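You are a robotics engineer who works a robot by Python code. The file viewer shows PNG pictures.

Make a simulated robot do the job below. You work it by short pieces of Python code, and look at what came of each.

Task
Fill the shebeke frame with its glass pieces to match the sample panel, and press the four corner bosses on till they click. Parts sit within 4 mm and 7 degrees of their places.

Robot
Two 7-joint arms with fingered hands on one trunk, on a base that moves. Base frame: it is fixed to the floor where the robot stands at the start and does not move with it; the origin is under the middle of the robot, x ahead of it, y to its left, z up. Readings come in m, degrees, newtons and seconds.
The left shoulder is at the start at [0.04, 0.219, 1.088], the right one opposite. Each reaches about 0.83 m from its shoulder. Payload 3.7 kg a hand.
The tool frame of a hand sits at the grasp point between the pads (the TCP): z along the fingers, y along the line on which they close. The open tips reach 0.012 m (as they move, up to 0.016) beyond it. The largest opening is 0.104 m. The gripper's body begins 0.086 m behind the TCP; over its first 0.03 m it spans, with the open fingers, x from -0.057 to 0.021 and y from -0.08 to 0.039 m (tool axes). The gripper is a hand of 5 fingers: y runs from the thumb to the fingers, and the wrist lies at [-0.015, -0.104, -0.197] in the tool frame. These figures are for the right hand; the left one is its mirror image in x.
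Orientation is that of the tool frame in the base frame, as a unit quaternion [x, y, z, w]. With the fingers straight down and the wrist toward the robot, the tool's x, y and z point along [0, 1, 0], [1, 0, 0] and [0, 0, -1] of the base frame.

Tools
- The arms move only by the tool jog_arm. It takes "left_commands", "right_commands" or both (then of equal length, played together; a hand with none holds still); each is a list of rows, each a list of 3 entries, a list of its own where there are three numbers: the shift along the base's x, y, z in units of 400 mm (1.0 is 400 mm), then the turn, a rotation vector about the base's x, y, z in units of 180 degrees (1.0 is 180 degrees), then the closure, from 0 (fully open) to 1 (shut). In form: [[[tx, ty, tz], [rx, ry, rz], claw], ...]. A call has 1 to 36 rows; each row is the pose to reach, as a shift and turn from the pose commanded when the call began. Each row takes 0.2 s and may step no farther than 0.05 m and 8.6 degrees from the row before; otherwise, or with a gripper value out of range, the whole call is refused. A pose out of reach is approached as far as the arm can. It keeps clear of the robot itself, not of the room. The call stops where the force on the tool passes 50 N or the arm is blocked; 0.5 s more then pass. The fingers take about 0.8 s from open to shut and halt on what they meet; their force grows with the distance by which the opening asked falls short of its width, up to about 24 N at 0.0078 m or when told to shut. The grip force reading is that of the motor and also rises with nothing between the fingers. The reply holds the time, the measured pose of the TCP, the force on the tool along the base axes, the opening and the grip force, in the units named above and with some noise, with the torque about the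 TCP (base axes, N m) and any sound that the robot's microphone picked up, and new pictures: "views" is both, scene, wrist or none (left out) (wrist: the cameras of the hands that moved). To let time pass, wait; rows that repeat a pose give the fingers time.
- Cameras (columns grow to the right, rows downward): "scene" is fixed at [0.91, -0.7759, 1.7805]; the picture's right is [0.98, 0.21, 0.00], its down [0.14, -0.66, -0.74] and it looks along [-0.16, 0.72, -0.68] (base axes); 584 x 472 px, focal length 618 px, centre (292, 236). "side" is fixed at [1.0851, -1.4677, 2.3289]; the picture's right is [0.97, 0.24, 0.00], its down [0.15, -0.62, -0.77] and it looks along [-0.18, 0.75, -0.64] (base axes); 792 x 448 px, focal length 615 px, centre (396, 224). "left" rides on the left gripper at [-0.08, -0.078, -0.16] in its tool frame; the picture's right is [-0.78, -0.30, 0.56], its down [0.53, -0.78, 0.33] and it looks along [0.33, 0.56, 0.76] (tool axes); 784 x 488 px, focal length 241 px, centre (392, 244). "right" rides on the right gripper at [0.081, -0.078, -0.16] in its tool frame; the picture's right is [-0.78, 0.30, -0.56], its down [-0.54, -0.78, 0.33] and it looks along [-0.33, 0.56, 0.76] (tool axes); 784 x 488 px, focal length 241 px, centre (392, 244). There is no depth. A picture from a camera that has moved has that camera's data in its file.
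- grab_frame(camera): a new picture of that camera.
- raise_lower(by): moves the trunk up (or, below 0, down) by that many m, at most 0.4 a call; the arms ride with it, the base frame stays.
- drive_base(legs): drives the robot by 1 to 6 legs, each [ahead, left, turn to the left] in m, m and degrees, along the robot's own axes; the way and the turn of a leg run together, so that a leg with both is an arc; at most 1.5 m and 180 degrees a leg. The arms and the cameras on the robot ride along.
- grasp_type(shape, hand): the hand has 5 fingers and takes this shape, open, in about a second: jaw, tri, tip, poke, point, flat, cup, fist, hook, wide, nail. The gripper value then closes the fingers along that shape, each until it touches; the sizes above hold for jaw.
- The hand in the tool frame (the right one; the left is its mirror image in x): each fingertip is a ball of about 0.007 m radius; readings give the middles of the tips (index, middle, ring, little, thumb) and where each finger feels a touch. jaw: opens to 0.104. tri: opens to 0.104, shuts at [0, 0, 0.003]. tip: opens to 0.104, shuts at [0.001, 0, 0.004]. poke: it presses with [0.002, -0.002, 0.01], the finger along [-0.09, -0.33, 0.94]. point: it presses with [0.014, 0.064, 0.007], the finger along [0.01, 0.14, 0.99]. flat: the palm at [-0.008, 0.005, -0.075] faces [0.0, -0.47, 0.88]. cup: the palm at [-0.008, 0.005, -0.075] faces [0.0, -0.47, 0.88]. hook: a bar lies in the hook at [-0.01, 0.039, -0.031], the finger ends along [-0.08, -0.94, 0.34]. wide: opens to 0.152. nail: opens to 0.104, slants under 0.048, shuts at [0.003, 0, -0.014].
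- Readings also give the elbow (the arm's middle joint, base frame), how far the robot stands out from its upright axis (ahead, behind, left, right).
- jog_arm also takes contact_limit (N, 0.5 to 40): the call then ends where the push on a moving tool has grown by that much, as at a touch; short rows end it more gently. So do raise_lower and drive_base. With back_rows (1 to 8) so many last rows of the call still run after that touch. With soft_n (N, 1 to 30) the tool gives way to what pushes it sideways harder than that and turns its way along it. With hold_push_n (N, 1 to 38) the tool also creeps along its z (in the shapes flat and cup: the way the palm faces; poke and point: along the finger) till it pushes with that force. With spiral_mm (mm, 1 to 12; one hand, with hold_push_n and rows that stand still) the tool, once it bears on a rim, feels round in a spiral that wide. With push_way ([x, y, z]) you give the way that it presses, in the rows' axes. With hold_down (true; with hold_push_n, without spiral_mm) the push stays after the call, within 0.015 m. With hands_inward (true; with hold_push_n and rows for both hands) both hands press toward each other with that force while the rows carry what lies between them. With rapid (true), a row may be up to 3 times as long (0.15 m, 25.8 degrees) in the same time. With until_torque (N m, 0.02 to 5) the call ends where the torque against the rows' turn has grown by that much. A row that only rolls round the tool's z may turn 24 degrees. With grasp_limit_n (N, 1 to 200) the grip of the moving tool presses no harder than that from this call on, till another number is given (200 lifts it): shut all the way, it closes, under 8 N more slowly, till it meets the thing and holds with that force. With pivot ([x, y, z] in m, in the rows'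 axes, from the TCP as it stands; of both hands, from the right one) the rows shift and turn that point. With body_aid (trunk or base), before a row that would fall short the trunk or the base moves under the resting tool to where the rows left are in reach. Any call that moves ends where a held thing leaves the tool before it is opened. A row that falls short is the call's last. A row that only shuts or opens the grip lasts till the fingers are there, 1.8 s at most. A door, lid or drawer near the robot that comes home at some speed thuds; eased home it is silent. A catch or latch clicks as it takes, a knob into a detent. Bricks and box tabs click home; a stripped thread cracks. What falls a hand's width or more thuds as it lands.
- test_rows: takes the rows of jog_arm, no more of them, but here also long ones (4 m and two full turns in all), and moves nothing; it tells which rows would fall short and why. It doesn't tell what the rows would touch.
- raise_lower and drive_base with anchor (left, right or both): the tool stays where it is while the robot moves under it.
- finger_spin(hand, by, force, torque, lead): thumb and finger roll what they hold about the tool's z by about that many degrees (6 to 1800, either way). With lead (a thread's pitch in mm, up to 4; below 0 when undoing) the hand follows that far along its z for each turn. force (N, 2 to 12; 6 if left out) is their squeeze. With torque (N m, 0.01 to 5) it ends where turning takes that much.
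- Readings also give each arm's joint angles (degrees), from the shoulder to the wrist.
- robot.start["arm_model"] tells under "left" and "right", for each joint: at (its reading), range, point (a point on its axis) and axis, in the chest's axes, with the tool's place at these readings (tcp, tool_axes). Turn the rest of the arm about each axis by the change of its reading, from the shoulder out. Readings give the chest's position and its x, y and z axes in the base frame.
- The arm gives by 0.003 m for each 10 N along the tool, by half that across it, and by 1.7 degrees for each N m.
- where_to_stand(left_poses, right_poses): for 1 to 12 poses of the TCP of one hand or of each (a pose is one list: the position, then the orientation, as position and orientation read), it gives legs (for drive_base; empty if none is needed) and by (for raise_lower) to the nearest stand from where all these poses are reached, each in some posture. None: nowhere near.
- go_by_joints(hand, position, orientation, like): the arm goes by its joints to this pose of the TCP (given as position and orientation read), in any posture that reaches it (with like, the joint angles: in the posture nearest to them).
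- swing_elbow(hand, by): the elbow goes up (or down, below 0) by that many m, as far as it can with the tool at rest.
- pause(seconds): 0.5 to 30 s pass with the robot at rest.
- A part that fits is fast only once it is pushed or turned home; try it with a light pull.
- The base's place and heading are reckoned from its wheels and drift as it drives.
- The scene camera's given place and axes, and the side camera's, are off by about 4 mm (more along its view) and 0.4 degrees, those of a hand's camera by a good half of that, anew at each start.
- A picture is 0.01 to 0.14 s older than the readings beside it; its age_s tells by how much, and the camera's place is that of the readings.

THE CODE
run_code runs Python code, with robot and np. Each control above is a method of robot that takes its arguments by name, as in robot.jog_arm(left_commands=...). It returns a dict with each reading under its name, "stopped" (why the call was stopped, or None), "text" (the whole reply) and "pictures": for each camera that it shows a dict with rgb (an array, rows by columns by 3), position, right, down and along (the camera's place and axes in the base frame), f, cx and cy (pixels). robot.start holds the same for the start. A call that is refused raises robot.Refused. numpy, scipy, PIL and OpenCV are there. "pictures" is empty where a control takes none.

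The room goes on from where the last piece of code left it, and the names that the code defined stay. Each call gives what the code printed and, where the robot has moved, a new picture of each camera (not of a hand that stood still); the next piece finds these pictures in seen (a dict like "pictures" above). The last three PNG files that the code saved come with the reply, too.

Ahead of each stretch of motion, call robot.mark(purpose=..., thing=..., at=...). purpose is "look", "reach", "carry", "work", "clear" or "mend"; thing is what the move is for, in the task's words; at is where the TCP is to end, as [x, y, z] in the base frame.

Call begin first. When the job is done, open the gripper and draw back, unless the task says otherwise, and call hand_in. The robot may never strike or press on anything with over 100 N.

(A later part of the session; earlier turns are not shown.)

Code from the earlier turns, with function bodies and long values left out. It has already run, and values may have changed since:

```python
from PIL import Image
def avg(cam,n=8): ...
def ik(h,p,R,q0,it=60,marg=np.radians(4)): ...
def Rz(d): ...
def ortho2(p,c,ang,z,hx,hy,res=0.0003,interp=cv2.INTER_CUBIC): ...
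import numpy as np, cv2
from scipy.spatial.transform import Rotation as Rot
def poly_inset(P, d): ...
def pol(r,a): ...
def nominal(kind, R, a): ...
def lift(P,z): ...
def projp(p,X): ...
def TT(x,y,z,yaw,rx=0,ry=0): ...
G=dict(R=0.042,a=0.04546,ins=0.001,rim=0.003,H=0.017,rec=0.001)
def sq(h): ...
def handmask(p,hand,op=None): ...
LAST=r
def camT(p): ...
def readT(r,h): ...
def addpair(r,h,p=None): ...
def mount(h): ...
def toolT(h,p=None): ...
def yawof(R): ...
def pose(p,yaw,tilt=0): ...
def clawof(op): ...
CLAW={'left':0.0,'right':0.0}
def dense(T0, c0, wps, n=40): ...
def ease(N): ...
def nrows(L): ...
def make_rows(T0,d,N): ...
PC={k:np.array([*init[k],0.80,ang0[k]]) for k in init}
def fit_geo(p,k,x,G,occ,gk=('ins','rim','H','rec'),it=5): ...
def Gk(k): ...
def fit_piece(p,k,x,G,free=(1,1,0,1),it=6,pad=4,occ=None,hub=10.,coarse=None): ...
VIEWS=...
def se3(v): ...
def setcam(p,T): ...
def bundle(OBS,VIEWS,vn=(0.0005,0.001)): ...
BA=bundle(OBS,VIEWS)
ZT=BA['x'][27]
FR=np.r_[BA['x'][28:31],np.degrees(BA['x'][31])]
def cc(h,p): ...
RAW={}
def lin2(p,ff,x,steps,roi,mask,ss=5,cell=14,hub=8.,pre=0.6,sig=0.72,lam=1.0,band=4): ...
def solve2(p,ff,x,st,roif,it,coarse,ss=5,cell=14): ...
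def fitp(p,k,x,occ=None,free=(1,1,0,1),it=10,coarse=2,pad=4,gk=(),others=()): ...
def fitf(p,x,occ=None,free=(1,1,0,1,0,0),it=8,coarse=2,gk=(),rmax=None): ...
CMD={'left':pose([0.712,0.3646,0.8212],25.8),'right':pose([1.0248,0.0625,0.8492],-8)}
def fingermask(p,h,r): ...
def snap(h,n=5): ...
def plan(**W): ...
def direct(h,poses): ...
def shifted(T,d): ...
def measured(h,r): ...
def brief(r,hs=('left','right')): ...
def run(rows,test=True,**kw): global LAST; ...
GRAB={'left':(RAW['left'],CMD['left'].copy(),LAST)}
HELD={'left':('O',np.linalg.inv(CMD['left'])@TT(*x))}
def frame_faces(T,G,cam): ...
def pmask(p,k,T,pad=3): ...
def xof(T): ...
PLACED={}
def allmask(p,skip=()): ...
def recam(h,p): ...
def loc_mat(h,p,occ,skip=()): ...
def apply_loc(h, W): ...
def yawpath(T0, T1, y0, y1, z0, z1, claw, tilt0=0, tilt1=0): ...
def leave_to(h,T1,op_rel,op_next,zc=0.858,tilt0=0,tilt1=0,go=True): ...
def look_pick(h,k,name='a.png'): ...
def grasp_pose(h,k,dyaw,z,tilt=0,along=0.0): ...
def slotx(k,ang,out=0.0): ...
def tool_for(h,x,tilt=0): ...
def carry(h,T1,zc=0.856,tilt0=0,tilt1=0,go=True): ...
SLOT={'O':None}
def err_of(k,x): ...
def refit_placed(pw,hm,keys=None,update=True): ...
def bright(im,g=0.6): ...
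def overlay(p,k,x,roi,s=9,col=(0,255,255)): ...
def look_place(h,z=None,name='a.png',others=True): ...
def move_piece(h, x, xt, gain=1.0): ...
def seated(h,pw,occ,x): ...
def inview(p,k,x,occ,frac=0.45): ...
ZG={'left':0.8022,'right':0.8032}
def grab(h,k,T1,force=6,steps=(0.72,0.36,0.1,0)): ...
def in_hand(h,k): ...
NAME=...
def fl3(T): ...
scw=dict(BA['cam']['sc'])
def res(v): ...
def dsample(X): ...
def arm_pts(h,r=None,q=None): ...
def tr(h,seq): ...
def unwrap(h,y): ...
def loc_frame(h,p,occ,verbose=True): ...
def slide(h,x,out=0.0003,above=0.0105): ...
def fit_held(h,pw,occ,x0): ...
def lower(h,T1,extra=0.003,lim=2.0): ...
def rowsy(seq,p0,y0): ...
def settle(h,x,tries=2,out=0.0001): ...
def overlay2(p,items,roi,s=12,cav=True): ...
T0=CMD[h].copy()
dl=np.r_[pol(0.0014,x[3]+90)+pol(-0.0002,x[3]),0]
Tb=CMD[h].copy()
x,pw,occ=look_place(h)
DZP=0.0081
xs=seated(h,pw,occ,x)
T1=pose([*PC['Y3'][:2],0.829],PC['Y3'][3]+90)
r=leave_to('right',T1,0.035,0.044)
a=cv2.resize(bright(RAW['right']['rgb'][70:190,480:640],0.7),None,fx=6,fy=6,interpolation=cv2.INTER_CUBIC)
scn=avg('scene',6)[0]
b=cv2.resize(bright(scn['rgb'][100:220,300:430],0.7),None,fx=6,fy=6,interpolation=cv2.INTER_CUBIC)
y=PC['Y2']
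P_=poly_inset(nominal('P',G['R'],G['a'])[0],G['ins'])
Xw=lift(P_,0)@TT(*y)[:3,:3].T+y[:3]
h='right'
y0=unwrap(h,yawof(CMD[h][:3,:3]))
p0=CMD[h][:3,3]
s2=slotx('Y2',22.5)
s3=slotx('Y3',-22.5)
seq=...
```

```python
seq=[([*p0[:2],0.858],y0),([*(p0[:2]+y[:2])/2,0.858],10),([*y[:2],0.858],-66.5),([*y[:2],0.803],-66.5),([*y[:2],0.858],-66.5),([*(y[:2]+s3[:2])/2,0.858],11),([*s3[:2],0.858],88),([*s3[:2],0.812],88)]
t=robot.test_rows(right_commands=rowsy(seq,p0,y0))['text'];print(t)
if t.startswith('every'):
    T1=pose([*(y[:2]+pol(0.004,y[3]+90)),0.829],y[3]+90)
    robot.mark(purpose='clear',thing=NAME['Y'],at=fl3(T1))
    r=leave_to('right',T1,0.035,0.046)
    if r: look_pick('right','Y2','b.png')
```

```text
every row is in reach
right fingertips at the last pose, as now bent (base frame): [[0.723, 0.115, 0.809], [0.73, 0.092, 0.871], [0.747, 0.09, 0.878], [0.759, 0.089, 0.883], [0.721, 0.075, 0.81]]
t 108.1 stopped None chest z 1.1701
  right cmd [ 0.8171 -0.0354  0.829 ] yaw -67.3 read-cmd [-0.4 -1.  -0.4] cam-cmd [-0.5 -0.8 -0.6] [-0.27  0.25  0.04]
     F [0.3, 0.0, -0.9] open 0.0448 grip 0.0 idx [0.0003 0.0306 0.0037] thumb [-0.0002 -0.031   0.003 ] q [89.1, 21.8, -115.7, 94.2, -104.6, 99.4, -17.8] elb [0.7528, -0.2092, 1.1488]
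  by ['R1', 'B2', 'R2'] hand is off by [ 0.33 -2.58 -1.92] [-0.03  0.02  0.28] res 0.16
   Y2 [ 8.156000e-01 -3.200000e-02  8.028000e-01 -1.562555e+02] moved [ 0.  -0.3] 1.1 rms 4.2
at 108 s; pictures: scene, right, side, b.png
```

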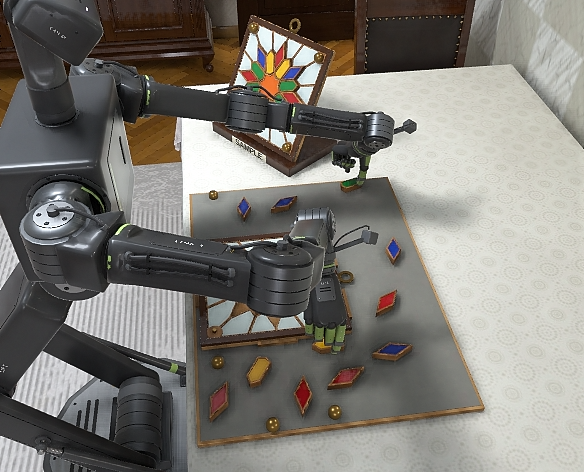

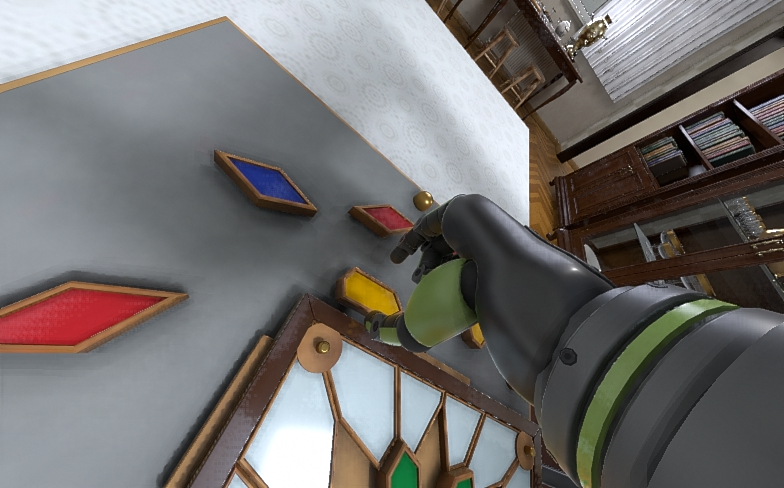

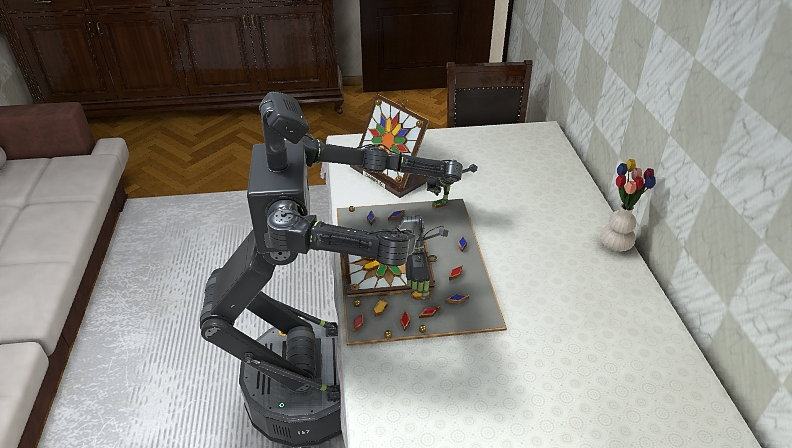

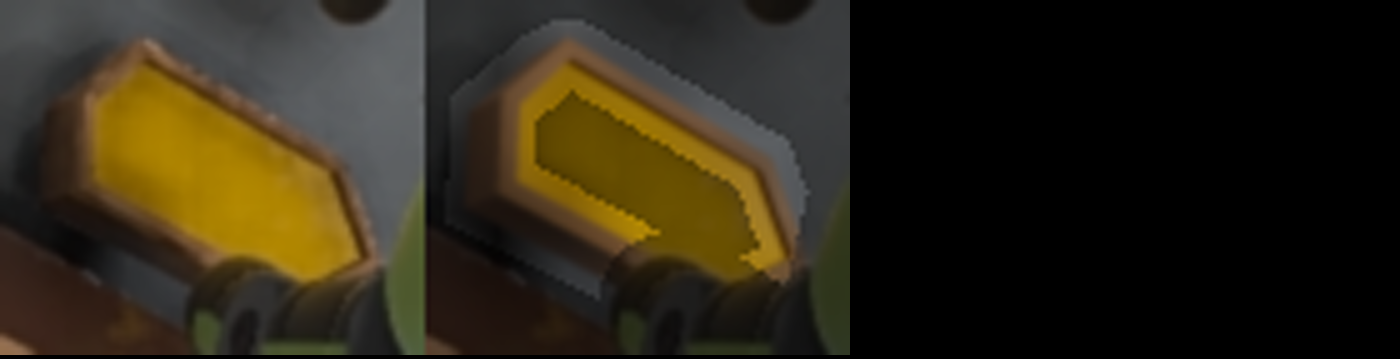

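```python
p,occ=snap('right',8)
HELD.pop('right',None)
W,pic=loc_frame('right',p,occ);pw=setcam(p,W@camT(p))
roi=(280,255,420,375);im=cv2.resize(bright(p['rgb'][roi[1]:roi[3],roi[0]:roi[2]],0.55),None,fx=9,fy=9,interpolation=cv2.INTER_CUBIC)
Tf=TT(*FR)
for ho,hb,col in [(0.148,0.002,(0,255,255)),(0.136,0.002,(0,255,0))]:
    P_=np.array([[ho,0.0,hb],[ho,-ho,hb],[0.05,-ho,hb]])@Tf[:3,:3].T+Tf[:3,3]
    cv2.polylines(im,[np.round(((projp(pw,P_)-roi[:2])*9-.5)*16).astype(np.int32)],False,col,1,cv2.LINE_AA,4)
Tw=W@CMD['right'];ft=np.array(LAST['right_fingertips'])
for i in (0,4):
    X=(Tw@np.r_[ft[i],1])[:3];q=(projp(pw,X)[0]-roi[:2])*9;cv2.circle(im,(int(q[0]),int(q[1])),int(9*0.007*241/((X-pw['position'])@pw['along'])),(255,0,0),1)
    print(np.round((X-FR[:3])@Rz(FR[3])*1000,1))
Image.fromarray(im).save('a.png')
xy,rms,pic,A=fitp(pw,'Y2',PC['Y2'],occ);print(np.round((xy[:3]-FR[:3])@Rz(FR[3])*1000,1),xy[3]-FR[3])
```

```text
frame seen off by [-0.72 -0.67  0.3 ] [ 0.12  0.13 -0.28] rms 6.9
[ 101.5 -213.9   18.5]
[  98.6 -152.4   19. ]
[ 100.5 -177.    -1.8] -176.96096891891492
at 108 s; pictures: a.png
```

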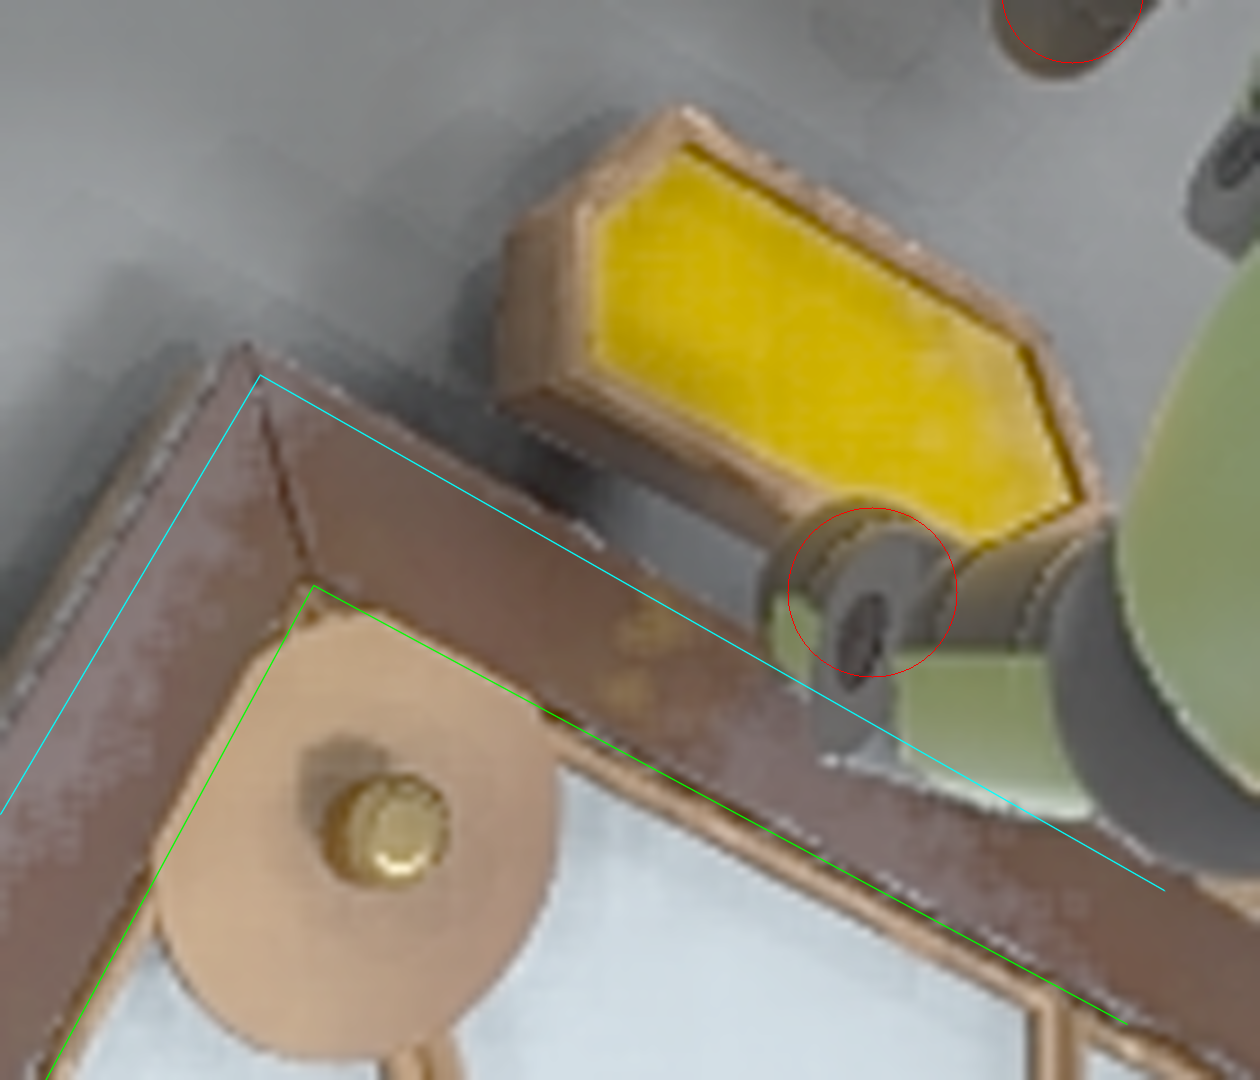

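```python
h='right';apply_loc(h,W);PC['Y2']=xy;ev=np.r_[pol(1,FR[3]+90),0]
T0=pose(CMD[h][:3,3]-0.0049*ev,xy[3]+90);c=CLAW[h]
robot.mark(purpose='reach',thing=NAME['Y'],at=fl3(shifted(T0,-0.005*ev+[0,0,ZG[h]-T0[2,3]])))
r=run(direct(h,[(shifted(T0,[0,0,-d/1000]),c) for d in [2,6,8.5,10,11,12,13,14,15,16,17,18,19]]),contact_limit=2.0)
if r['stopped']: CMD[h]=shifted(T0,[0,0,CMD[h][2,3]-T0[2,3]])
p,occ=snap(h,8);W,pic=loc_frame(h,p,occ);pw=setcam(p,W@camT(p));Tw=apply_loc(h,W)
xy,rms,pic,A=fitp(pw,'Y2',PC['Y2'],occ);print('piece',np.round((xy[:3]-FR[:3])@Rz(FR[3])*1000,1),xy[3]-FR[3],rms)
print('thumb',np.round(((Tw@np.r_[r['right_fingertips'][4],1])[:3]-FR[:3])@Rz(FR[3])*1000,1),CMD[h][:3,3])
Image.fromarray(cv2.resize(bright(p['rgb'][240:360,300:440],0.55),None,fx=7,fy=7,interpolation=cv2.INTER_CUBIC)).save('a.png')
```

```text
t 110.8 stopped stopped in row 11 (right hand): the force on the tool changed by as much as was asked; the commanded pose now lies on the row's line, as far along as the tool got chest z 1.1701
  right cmd [ 0.819  -0.0417  0.815 ] yaw -66.6 read-cmd [ 0.3 -0.1  0.6] cam-cmd [-0.3  0.1 -0.6] [0.02 0.02 0.05]
     F [-0.5, -0.7, 1.4] open 0.0433 grip 0.0 idx [0.0003 0.0306 0.0037] thumb [ 0.0001 -0.0299  0.0028] q [87.8, 22.0, -116.7, 93.5, -106.2, 97.9, -18.2] elb [0.7574, -0.2114, 1.1426]
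  > right_touch: [-, -, -, -, [0.0044, -0.0363, 0.0069]]
  > stopped in row 11 (right hand): the force on the tool changed by as much as was asked; the commanded pose now lies on the row's line, as far along as the tool got
  frame seen off by [-0.28 -0.45  2.92] [ 0.15  0.51 -0.24] rms 6.6
piece [ 100.7 -178.5   -1.8] -176.5388310553876 4.203600071508757
thumb [  98.6 -158.3    5.7] [ 0.81960081 -0.04198602  0.81336174]
at 111 s; pictures: scene, right, side, a.png
```

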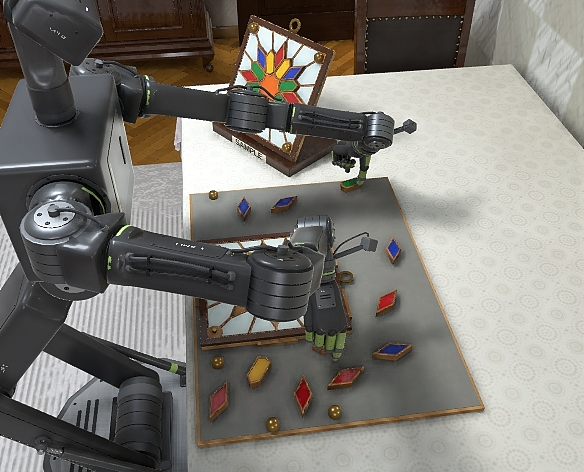

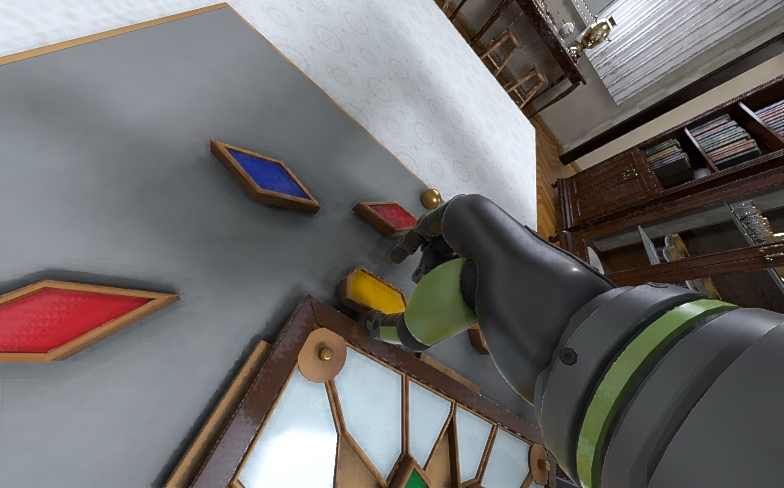

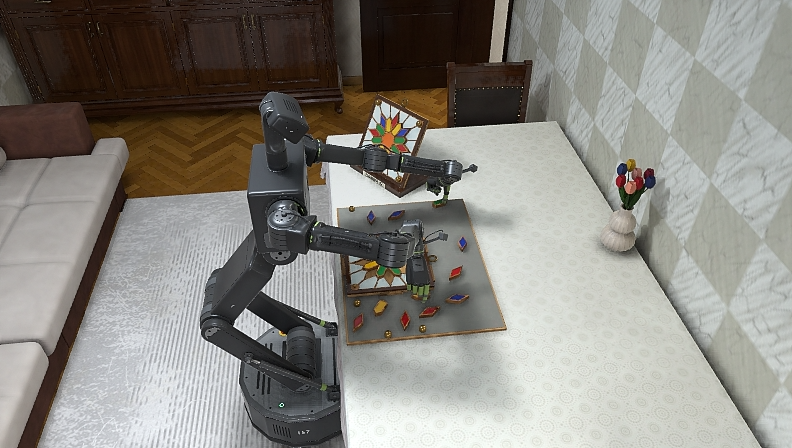

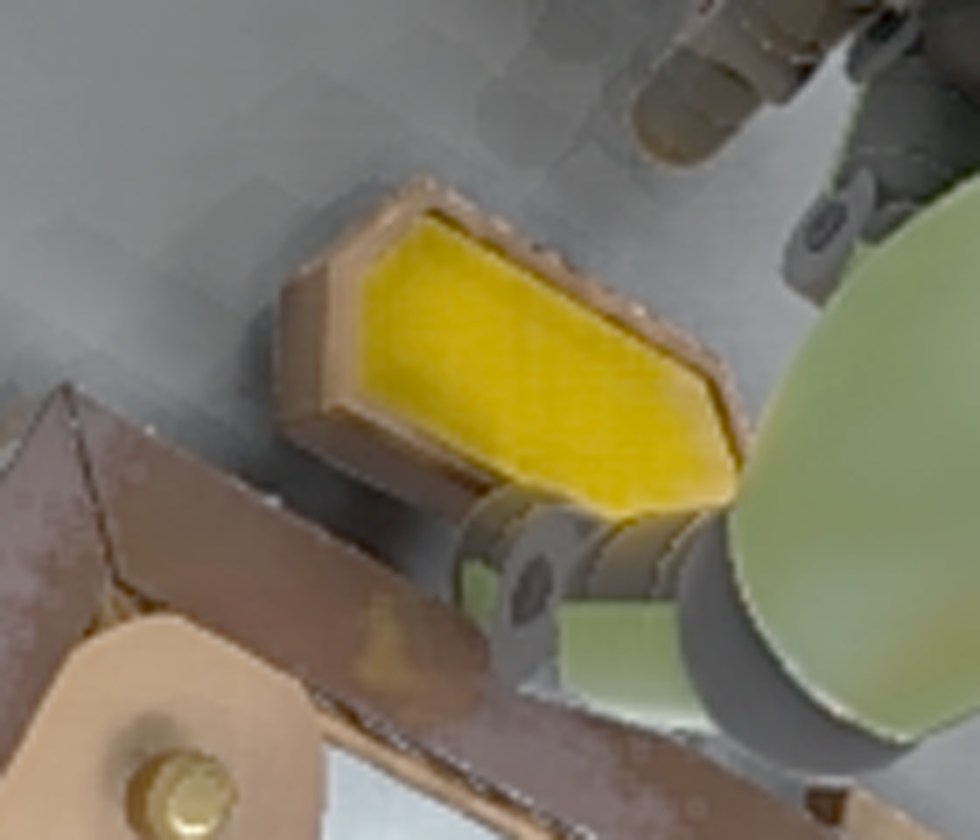

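```python
T0=CMD[h].copy();dz=ZG[h]-T0[2,3];PC['Y2']=xy
ps=[(shifted(T0,-o*ev/1000+[0,0,z]),c) for o,z in [(2,0),(4,-0.001),(5,-0.003),(5.5,-0.006),(5.5,dz+0.001),(5.5,dz)]]
r=run(direct(h,ps),contact_limit=4.0)
if not r['stopped']:
    r=run(direct(h,[(CMD[h],1.0)]),grasp_limit_n=6)
    PC['Y2']=np.r_[CMD[h][:2,3],ZT,xy[3]]
    in_hand(h,'Y2')
```

```text
t 112.3 stopped None chest z 1.1701
  right cmd [ 0.8215 -0.0471  0.8032] yaw -66.5 read-cmd [-0.5  0.9  1.6] cam-cmd [-1.2  1.9  3. ] [-0.21  0.26 -0.03]
     F [0.0, -0.2, 0.2] open 0.0446 grip 0.0 idx [0.0003 0.0306 0.0037] thumb [-0.0003 -0.0311  0.0045] q [86.8, 22.4, -117.3, 93.0, -107.2, 96.9, -18.4] elb [0.7537, -0.2161, 1.137]
t 113.8 stopped None chest z 1.1701
  right cmd [ 0.8215 -0.0471  0.8032] yaw -66.5 read-cmd [-0.5  0.6  1.5] cam-cmd [-1.1  1.6  2.9] [-0.22  0.24 -0.06]
     F [0.3, 0.6, 1.0] open 0.0265 grip 5.7 idx [0.0002 0.0192 0.0037] thumb [-0.0005 -0.0203  0.0034] q [86.8, 22.4, -117.3, 93.1, -107.2, 96.9, -18.4] elb [0.7552, -0.214, 1.1372]
  > right_touch: [[0.0001, 0.0153, 0.0044], -, -, -, [0.0002, -0.0151, 0.0023]]
  by ['B2', 'R2'] hand is off by [-0.76 -0.35  0.1 ] [-0.01  0.    0.03] res 0.03
  held Y2 shift on closing [ 0.56 -0.25] 1.87 in tool [1.25 0.44 0.47] rms 3.7
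at 114 s; pictures: scene, right, side, a.png
```

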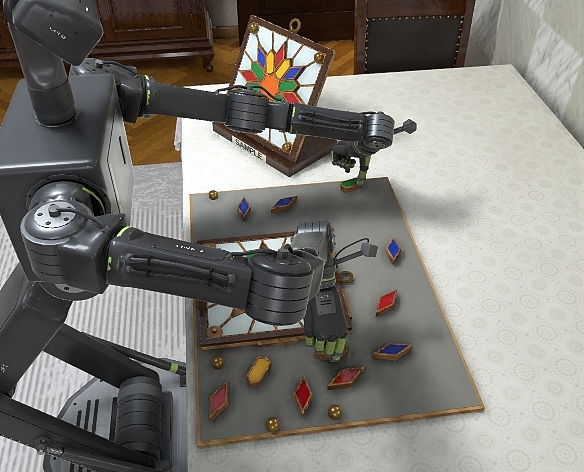

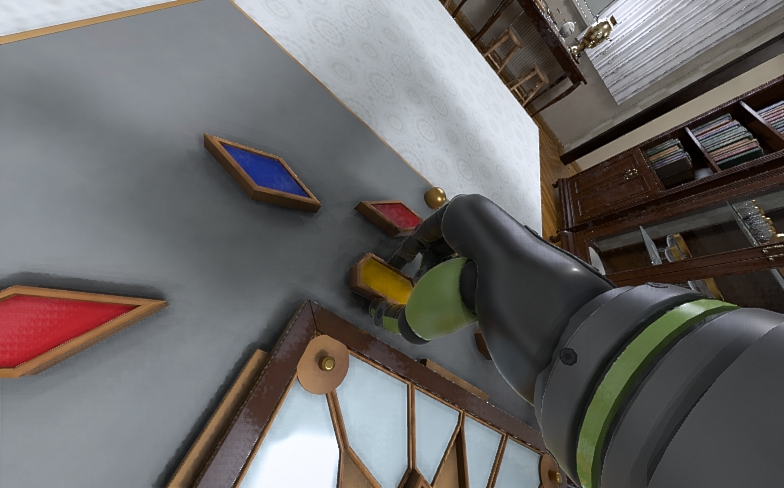

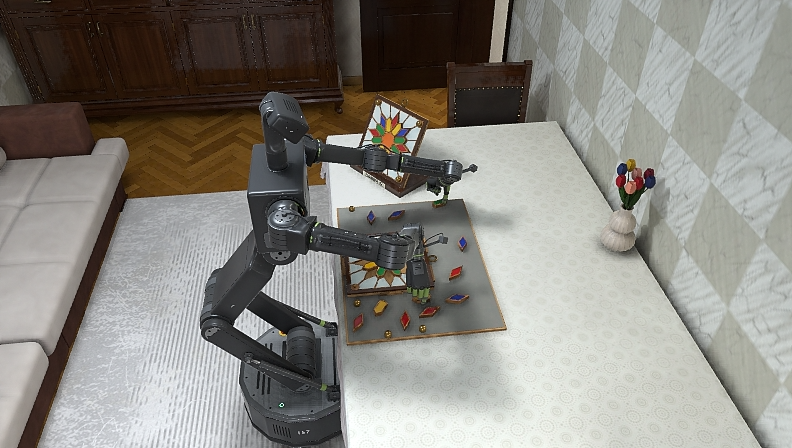

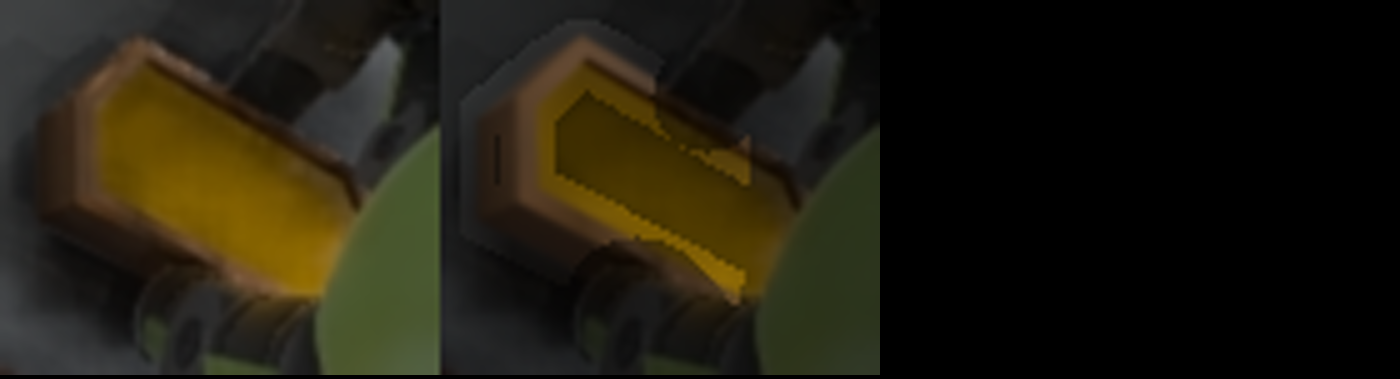

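```python
ST={}
def carry_petal(h,k,ang,**kw):
    SLOT[k]=ang;xh=slotx(k,ang,0.006);xh[2]+=0.011
    T1=tool_for(h,xh,kw.get('tilt1',0));print('to',fl3(T1),yawof(T1[:3,:3]))
    robot.mark(purpose='carry',thing=NAME[k[0]],at=fl3(tool_for(h,slotx(k,ang))))
    r=carry(h,T1,**kw)
    if r is None: return None
    return look(h)
def look(h,**kw):
    ST[h]=look_place(h,**kw);return ST[h][0]
def slide(h,out=-0.0005,above=0.0085,lat=0.0):
    x=ST[h][0];k=HELD[h][0];e=err_of(k,x)
    def at(o,a):
        t=slotx(k,SLOT[k],o);t[2]+=a;t[:2]+=pol(lat,t[3]+90);return move_piece(h,x,t)
    a0=x[2]-FR[2]-DZP;a1=min(a0,above+0.002)
    r=run(direct(h,[(at(out+max(0,e[0]/1000-out)*0.5,(a0+a1)/2),1),(at(out,a1),1),(at(out,(a1+above)/2),1),(at(out,above),1)]))
    return look(h)
def seat(h,out=-0.0008,gain=0.8,lat=0.0):
    x=ST[h][0];k=HELD[h][0];t=slotx(k,SLOT[k],out);t[:2]+=pol(lat,t[3]+90)
    r=lower(h,move_piece(h,x,t,gain=gain),lim=2.3)
    x=look(h);xs=seated(h,ST[h][1],ST[h][2],x);ST[h]=ST[h]+(xs,)
    return (x[2]-FR[2]-DZP)<0.0015
carry_petal('right','Y2',-22.5)
```

```text
to [0.7291, 0.096, 0.8242] 85.72472570654105
t 119.2 stopped None chest z 1.1728
  right cmd [0.7291 0.096  0.8242] yaw 85.7 read-cmd [0.7 2.9 2. ] cam-cmd [2.8 1.7 0.5] [ 0.1  -0.01 -0.21]
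     F [-0.3, -0.3, -1.0] open 0.0271 grip 5.8 idx [0.001  0.0195 0.0039] thumb [ 0.0016 -0.0195  0.0039] q [99.1, 26.5, -131.2, 108.0, -122.7, 18.2, -140.8] elb [0.7519, -0.2384, 1.195]
  > right_touch: [[0.0002, 0.0153, 0.0038], -, -, -, [0.0015, -0.0154, 0.0026]]
  frame seen off by [-2.41 -2.52 -0.76] [ 0.26 -0.11  0.17] rms 6.6
  held Y2 out/left/turn [ 7.07  1.89 -0.26] above seat 11.9 lowest over white 4.9 | vs grasp [-1.24 -0.28] [0.   1.43] rms 6.0
   laid O out/left/turn [1.77 0.23 0.03] was [-0.69  1.25  0.15] rms 6.4
   laid G3 out/left/turn [ 0.33  0.26 -0.97] was [ 0.66  0.76 -0.79] rms 6.5
   laid G4 out/left/turn [0.62 0.27 0.03] was [ 0.72  0.35 -0.61] rms 6.6
   laid G2 out/left/turn [ 0.9  -0.78  1.11] was [ 0.37 -1.18  0.52] rms 7.5
   laid Y4 out/left/turn [-1.59  0.83 -0.4 ] was [-2.05  1.68 -1.6 ] rms 6.0
   laid Y1 out/left/turn [ 0.06 -0.47  0.17] was [-0.3  -0.17  0.63] rms 5.5
at 119 s; pictures: scene, right, side, a.png
```

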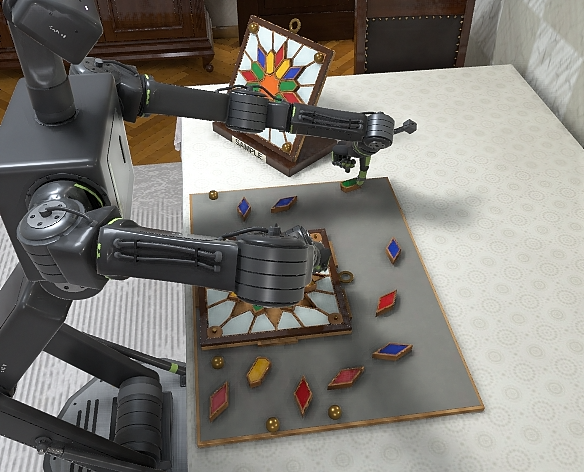

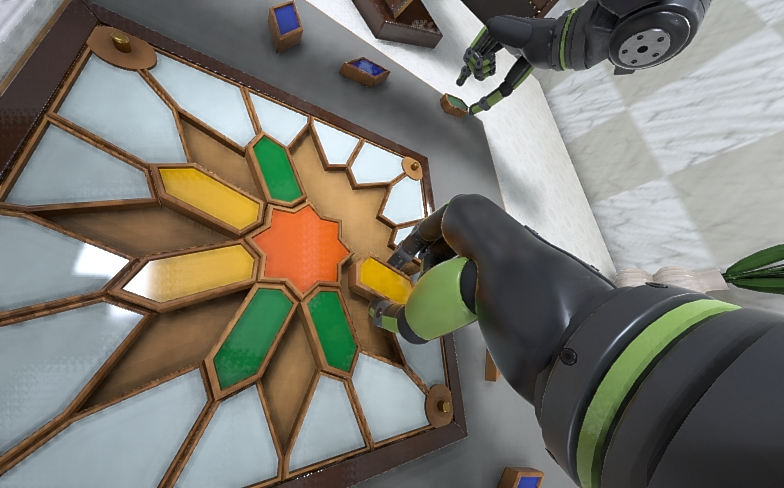

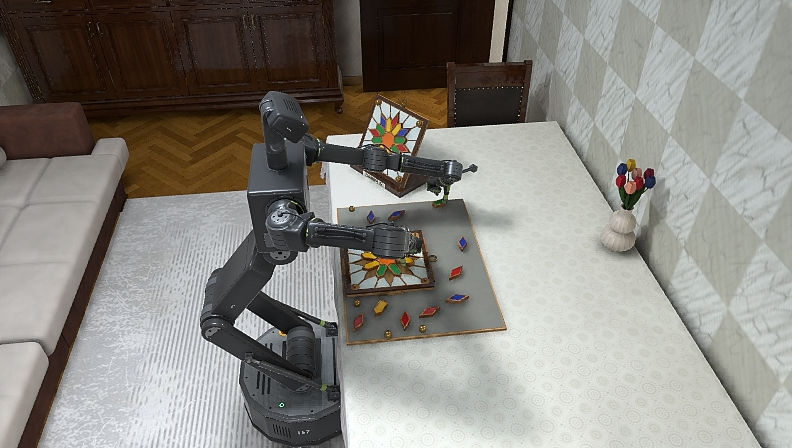

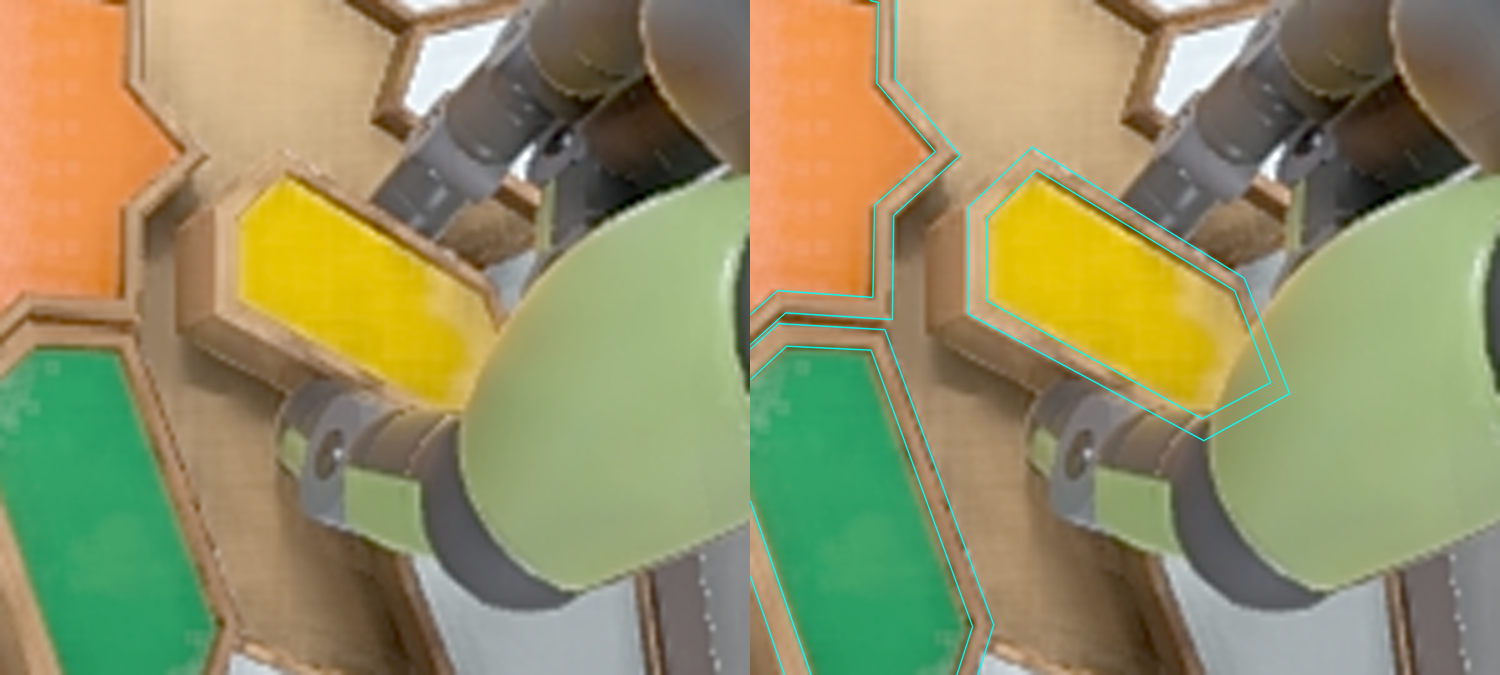

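```python
x=slide('right')
```

```text
t 120.9 stopped None chest z 1.1728
  right cmd [0.7239 0.0965 0.8217] yaw 85.7 read-cmd [-2.7 -1.5 -0.7] cam-cmd [-1.1 -0.9  2. ] [ 0.11 -0.07  0.28]
     F [0.2, 1.0, -0.6] open 0.0241 grip 6.2 idx [0.001  0.0195 0.0039] thumb [-0.0002 -0.0196  0.0037] q [97.5, 27.4, -129.8, 109.5, -125.5, 19.9, -139.6] elb [0.7542, -0.2443, 1.1893]
  > right_touch: [[-0.0005, 0.0149, 0.004], -, -, -, [0.0009, -0.0155, 0.0026]]
  frame seen off by [1.66 0.28 0.21] [-0.19 -0.16  0.15] rms 6.4
  held Y2 out/left/turn [-1.62 -0.33  0.19] above seat 8.4 lowest over white 2.2 | vs grasp [-0.69 -0.43] [ 0.   -0.12] rms 6.7
   laid O out/left/turn [-0.95  0.75 -0.15] was [1.77 0.23 0.03] rms 5.8
   laid G3 out/left/turn [ 0.42  0.26 -0.99] was [ 0.33  0.26 -0.97] rms 6.1
   laid G4 out/left/turn [ 0.7   0.24 -0.03] was [0.62 0.27 0.03] rms 6.4
   laid G2 out/left/turn [ 1.32 -0.27  0.34] was [ 0.9  -0.78  1.11] rms 7.7
   laid Y4 out/left/turn [ 0.7  -0.35  0.01] was [-1.59  0.83 -0.4 ] rms 5.7
   laid Y1 out/left/turn [ 0.8  -0.36 -0.25] was [ 0.06 -0.47  0.17] rms 6.0
at 121 s; pictures: scene, right, side, a.png
```

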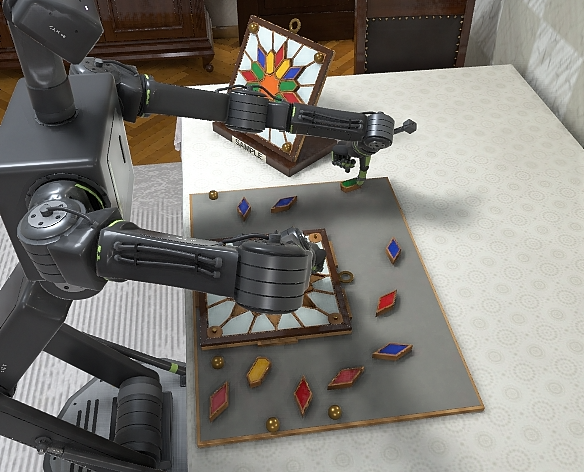

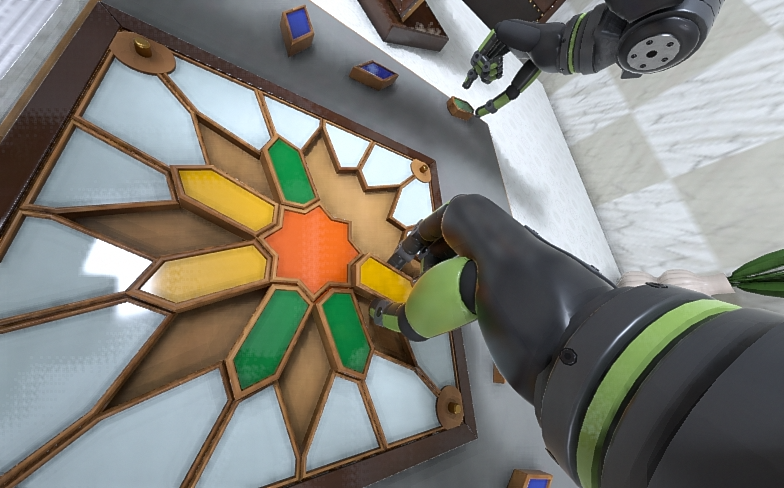

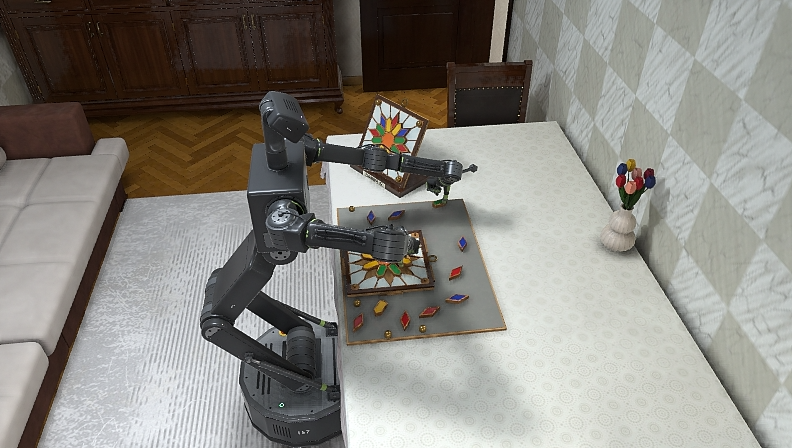

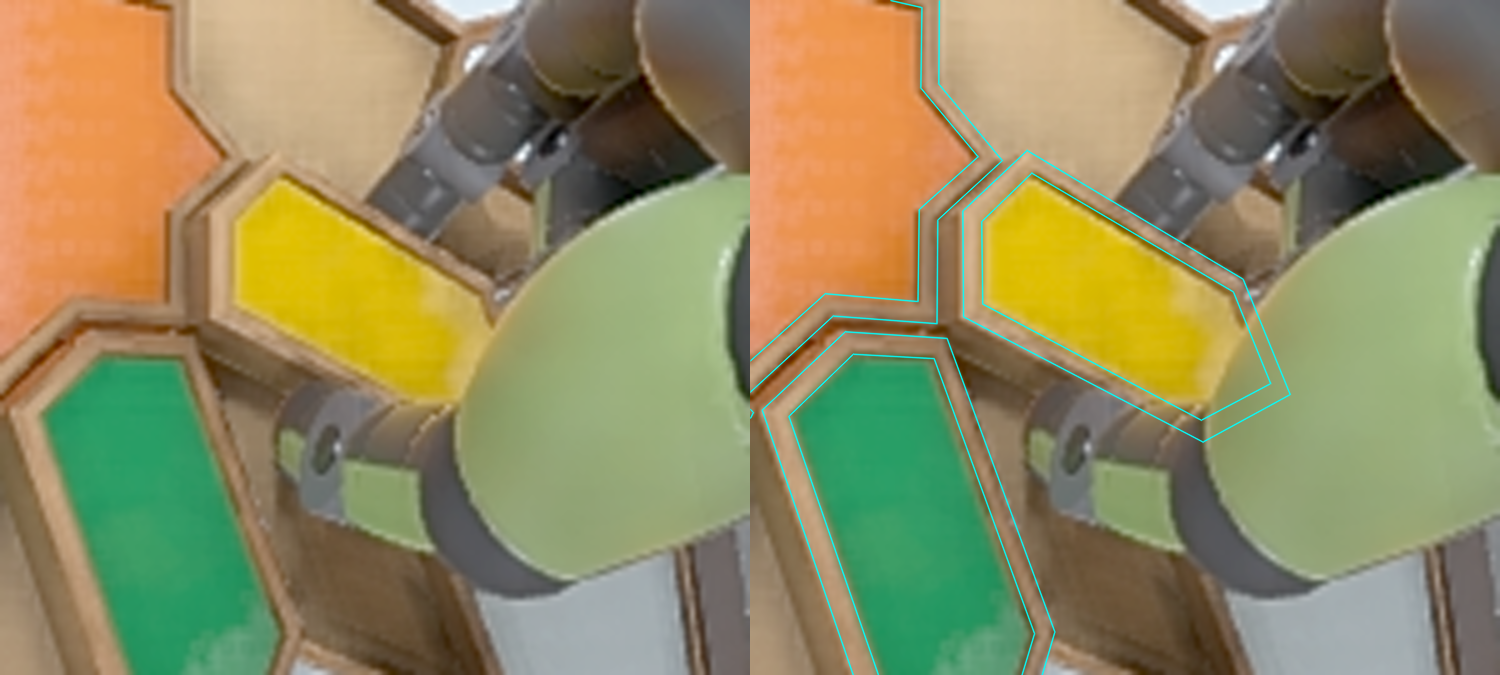

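```python
ok=seat('right',out=-0.0009);print(ok)
```

```text
t 122.8 stopped stopped in row 7 (right hand): the force on the tool changed by as much as was asked; the commanded pose now lies on the row's line, as far along as the tool got chest z 1.1728
  right cmd [0.7218 0.0964 0.8145] yaw 85.9 read-cmd [-0.  -0.2 -0. ] cam-cmd [0.  0.2 0. ] [-0.    0.    0.05]
     F [-0.5, -0.5, 0.8] open 0.0241 grip 5.9 idx [0.001  0.0195 0.0039] thumb [-0.0002 -0.0196  0.0037] q [96.0, 27.2, -129.5, 108.5, -126.4, 19.9, -139.5] elb [0.7561, -0.2441, 1.1808]
  > right_touch: [[0.0, 0.0143, 0.0044], -, -, -, [0.0012, -0.0151, 0.0034]]
  > stopped in row 7 (right hand): the force on the tool changed by as much as was asked; the commanded pose now lies on the row's line, as far along as the tool got
  frame seen off by [ 0.59 -0.08  1.1 ] [-0.16 -0.13  0.07] rms 6.1
  held Y2 out/left/turn [-1.39  0.2   0.2 ] above seat 0.3 lowest over white -6.3 | vs grasp [-0.43 -0.38] [ 0.   -0.83] rms 9.1
   laid O out/left/turn [-1.03  0.75 -0.04] was [-0.95  0.75 -0.15] rms 5.9
   laid G3 out/left/turn [ 0.43  0.21 -0.87] was [ 0.42  0.26 -0.99] rms 5.9
   laid G4 out/left/turn [ 0.68  0.25 -0.4 ] was [ 0.7   0.24 -0.03] rms 6.3
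   laid G2 out/left/turn [ 1.2  -0.2   0.36] was [ 1.32 -0.27  0.34] rms 7.2
   laid Y4 out/left/turn [ 0.72 -0.29  0.03] was [ 0.7  -0.35  0.01] rms 5.8
   laid Y1 out/left/turn [ 0.83 -0.34 -0.12] was [ 0.8  -0.36 -0.25] rms 6.1
  as seated [-1.47  0.29  0.62] rms 8.5
True
at 123 s; pictures: scene, right, side, a.png
```

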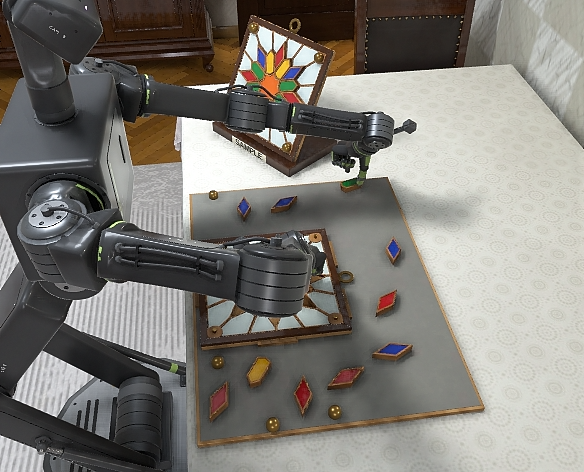

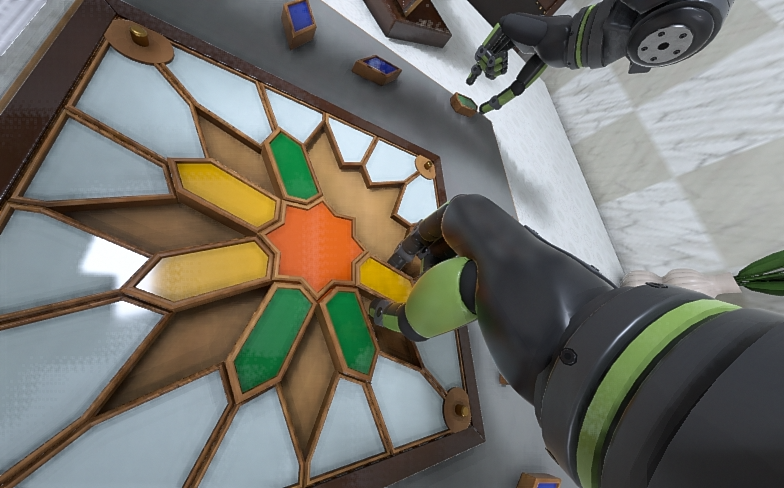

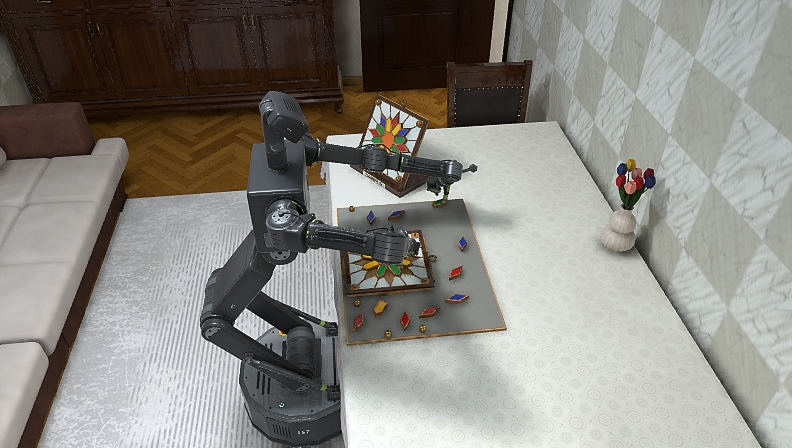

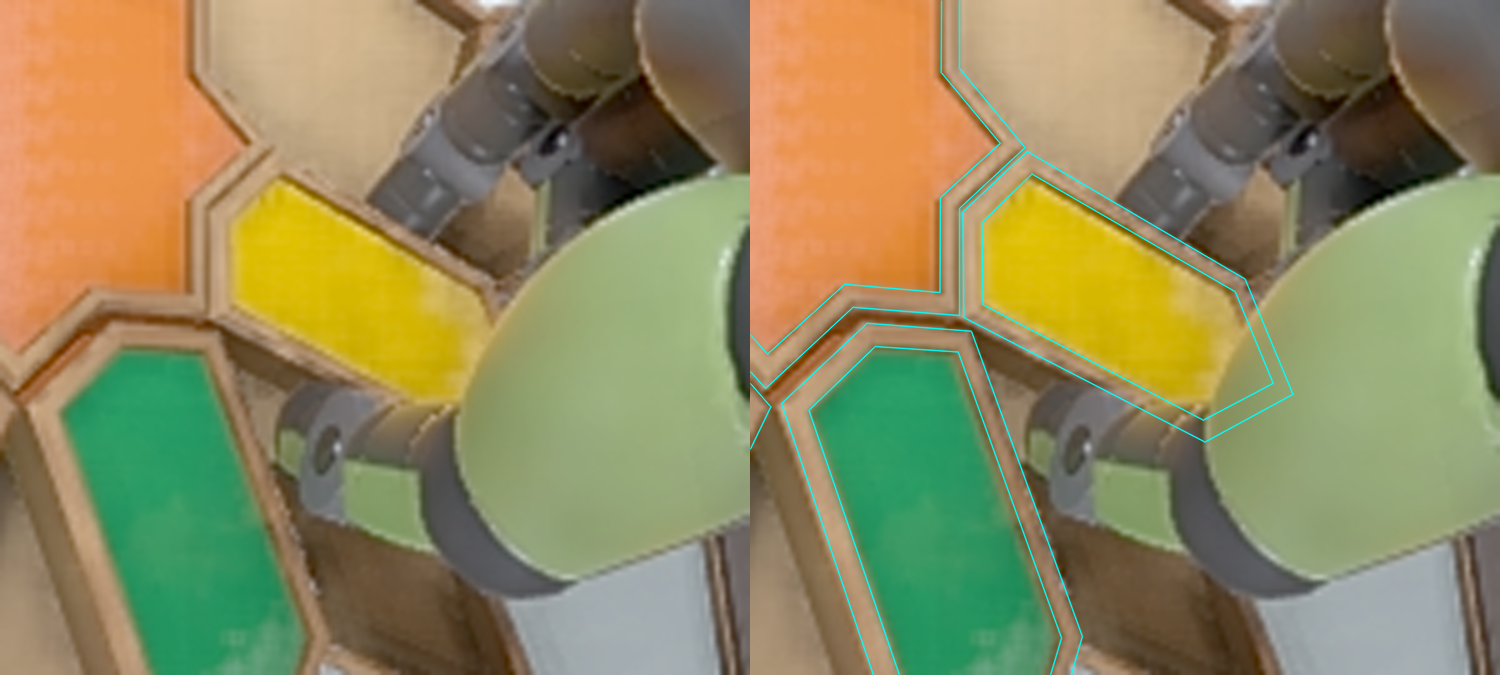

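```python
def finish(h,T1,op_next,nudge=True,zc=0.858,op_rel=0.035,wps=None):
    k=HELD[h][0];xs=ST[h][3].copy();e=err_of(k,xs);pre=[]
    if nudge and e[0]<-0.9:
        d=np.r_[pol(-e[0]/1000+0.0002,xs[3]),0.0003];pre=[[list(map(float,d/0.4)),[0,0,0],1.0]];xs[:2]+=d[:2]*0.8
    robot.mark(purpose='clear',thing=NAME[k[0]],at=fl3(T1))
    if wps is None: rows=leave_to(h,T1,op_rel,op_next,zc=zc,go=False)
    else:
        old=CLAW[h];CLAW[h]=clawof(op_rel);rows=plan(**{h:wps});CLAW[h]=old;rows[h+'_commands'].insert(0,[[0,0,0],[0,0,0],clawof(op_rel)])
    R_=rows[h+'_commands']
    if pre: R_[0][0]=pre[0][0];R_[:0]=pre
    r=run(rows)
    if r is not None: PLACED[k]=xs;HELD.pop(h,None)
    return r
h='right';T0=CMD[h]
T1=pose([0.75,0.0,0.94],70)
r=finish(h,T1,0.044,wps=[(shifted(T0,[0,0,0.07]),clawof(0.035)),(T1,clawof(0.044))])
def ik_world(h,T,seed,r=None):
    r=r or LAST;C=np.array(r['chest axes']).T;C=Rot.from_matrix(C).as_matrix()
    return ik(h,C.T@(T[:3,3]-r['chest position']),C.T@T[:3,:3],np.radians(seed),200)
T2=pose([0.745,-0.125,0.905],10)
q,ok=ik_world(h,T2,[40,45,-55,120,30,-85,55]);print(np.round(np.degrees(q),1),ok)
q0=np.radians(LAST['right_joint angles'])
for f in np.linspace(0,1,9):
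    ps,ax,tcp=arm_pts(h,q=q0+(q-q0)*f);print(round(f,2),np.round(ps[3],2),np.round(ps[5],2),np.round(tcp,3))
```

```text
t 126.2 stopped None chest z 1.1728
  right cmd [0.75 0.   0.94] yaw 70.0 read-cmd [-0.9 -1.3  1.9] cam-cmd [-0.6  0.   2.2] [-0.04 -0.11 -0.18]
     F [0.6, -0.3, 0.2] open 0.0428 grip 0.0 idx [-0.0007  0.0293  0.004 ] thumb [ 0.0005 -0.0289  0.003 ] q [116.3, 50.7, -128.5, 126.9, -109.7, 33.3, -144.4] elb [0.7073, -0.3728, 1.2508]
[ 38.1  61.6 -48.4 140.   36.3 -93.5  72.5] False
0.0 [ 0.71 -0.37  1.25] [ 0.73 -0.1   1.13] [ 0.748 -0.002  0.934]
0.12 [ 0.71 -0.38  1.21] [ 0.71 -0.1   1.12] [0.66  0.078 0.992]
0.25 [ 0.71 -0.38  1.18] [ 0.7  -0.09  1.12] [0.646 0.122 1.09 ]
0.38 [ 0.71 -0.38  1.15] [ 0.69 -0.09  1.11] [0.702 0.123 1.164]
0.5 [ 0.7  -0.39  1.12] [ 0.69 -0.1   1.11] [0.787 0.089 1.173]
0.62 [ 0.69 -0.4   1.1 ] [ 0.68 -0.11  1.11] [0.85  0.036 1.119]
0.75 [ 0.68 -0.41  1.07] [ 0.68 -0.12  1.1 ] [ 0.863 -0.02   1.034]
0.88 [ 0.66 -0.42  1.06] [ 0.67 -0.13  1.1 ] [ 0.827 -0.072  0.954]
1.0 [ 0.64 -0.44  1.04] [ 0.67 -0.15  1.1 ] [ 0.762 -0.12   0.9  ]
at 126 s; pictures: scene, right, side
```

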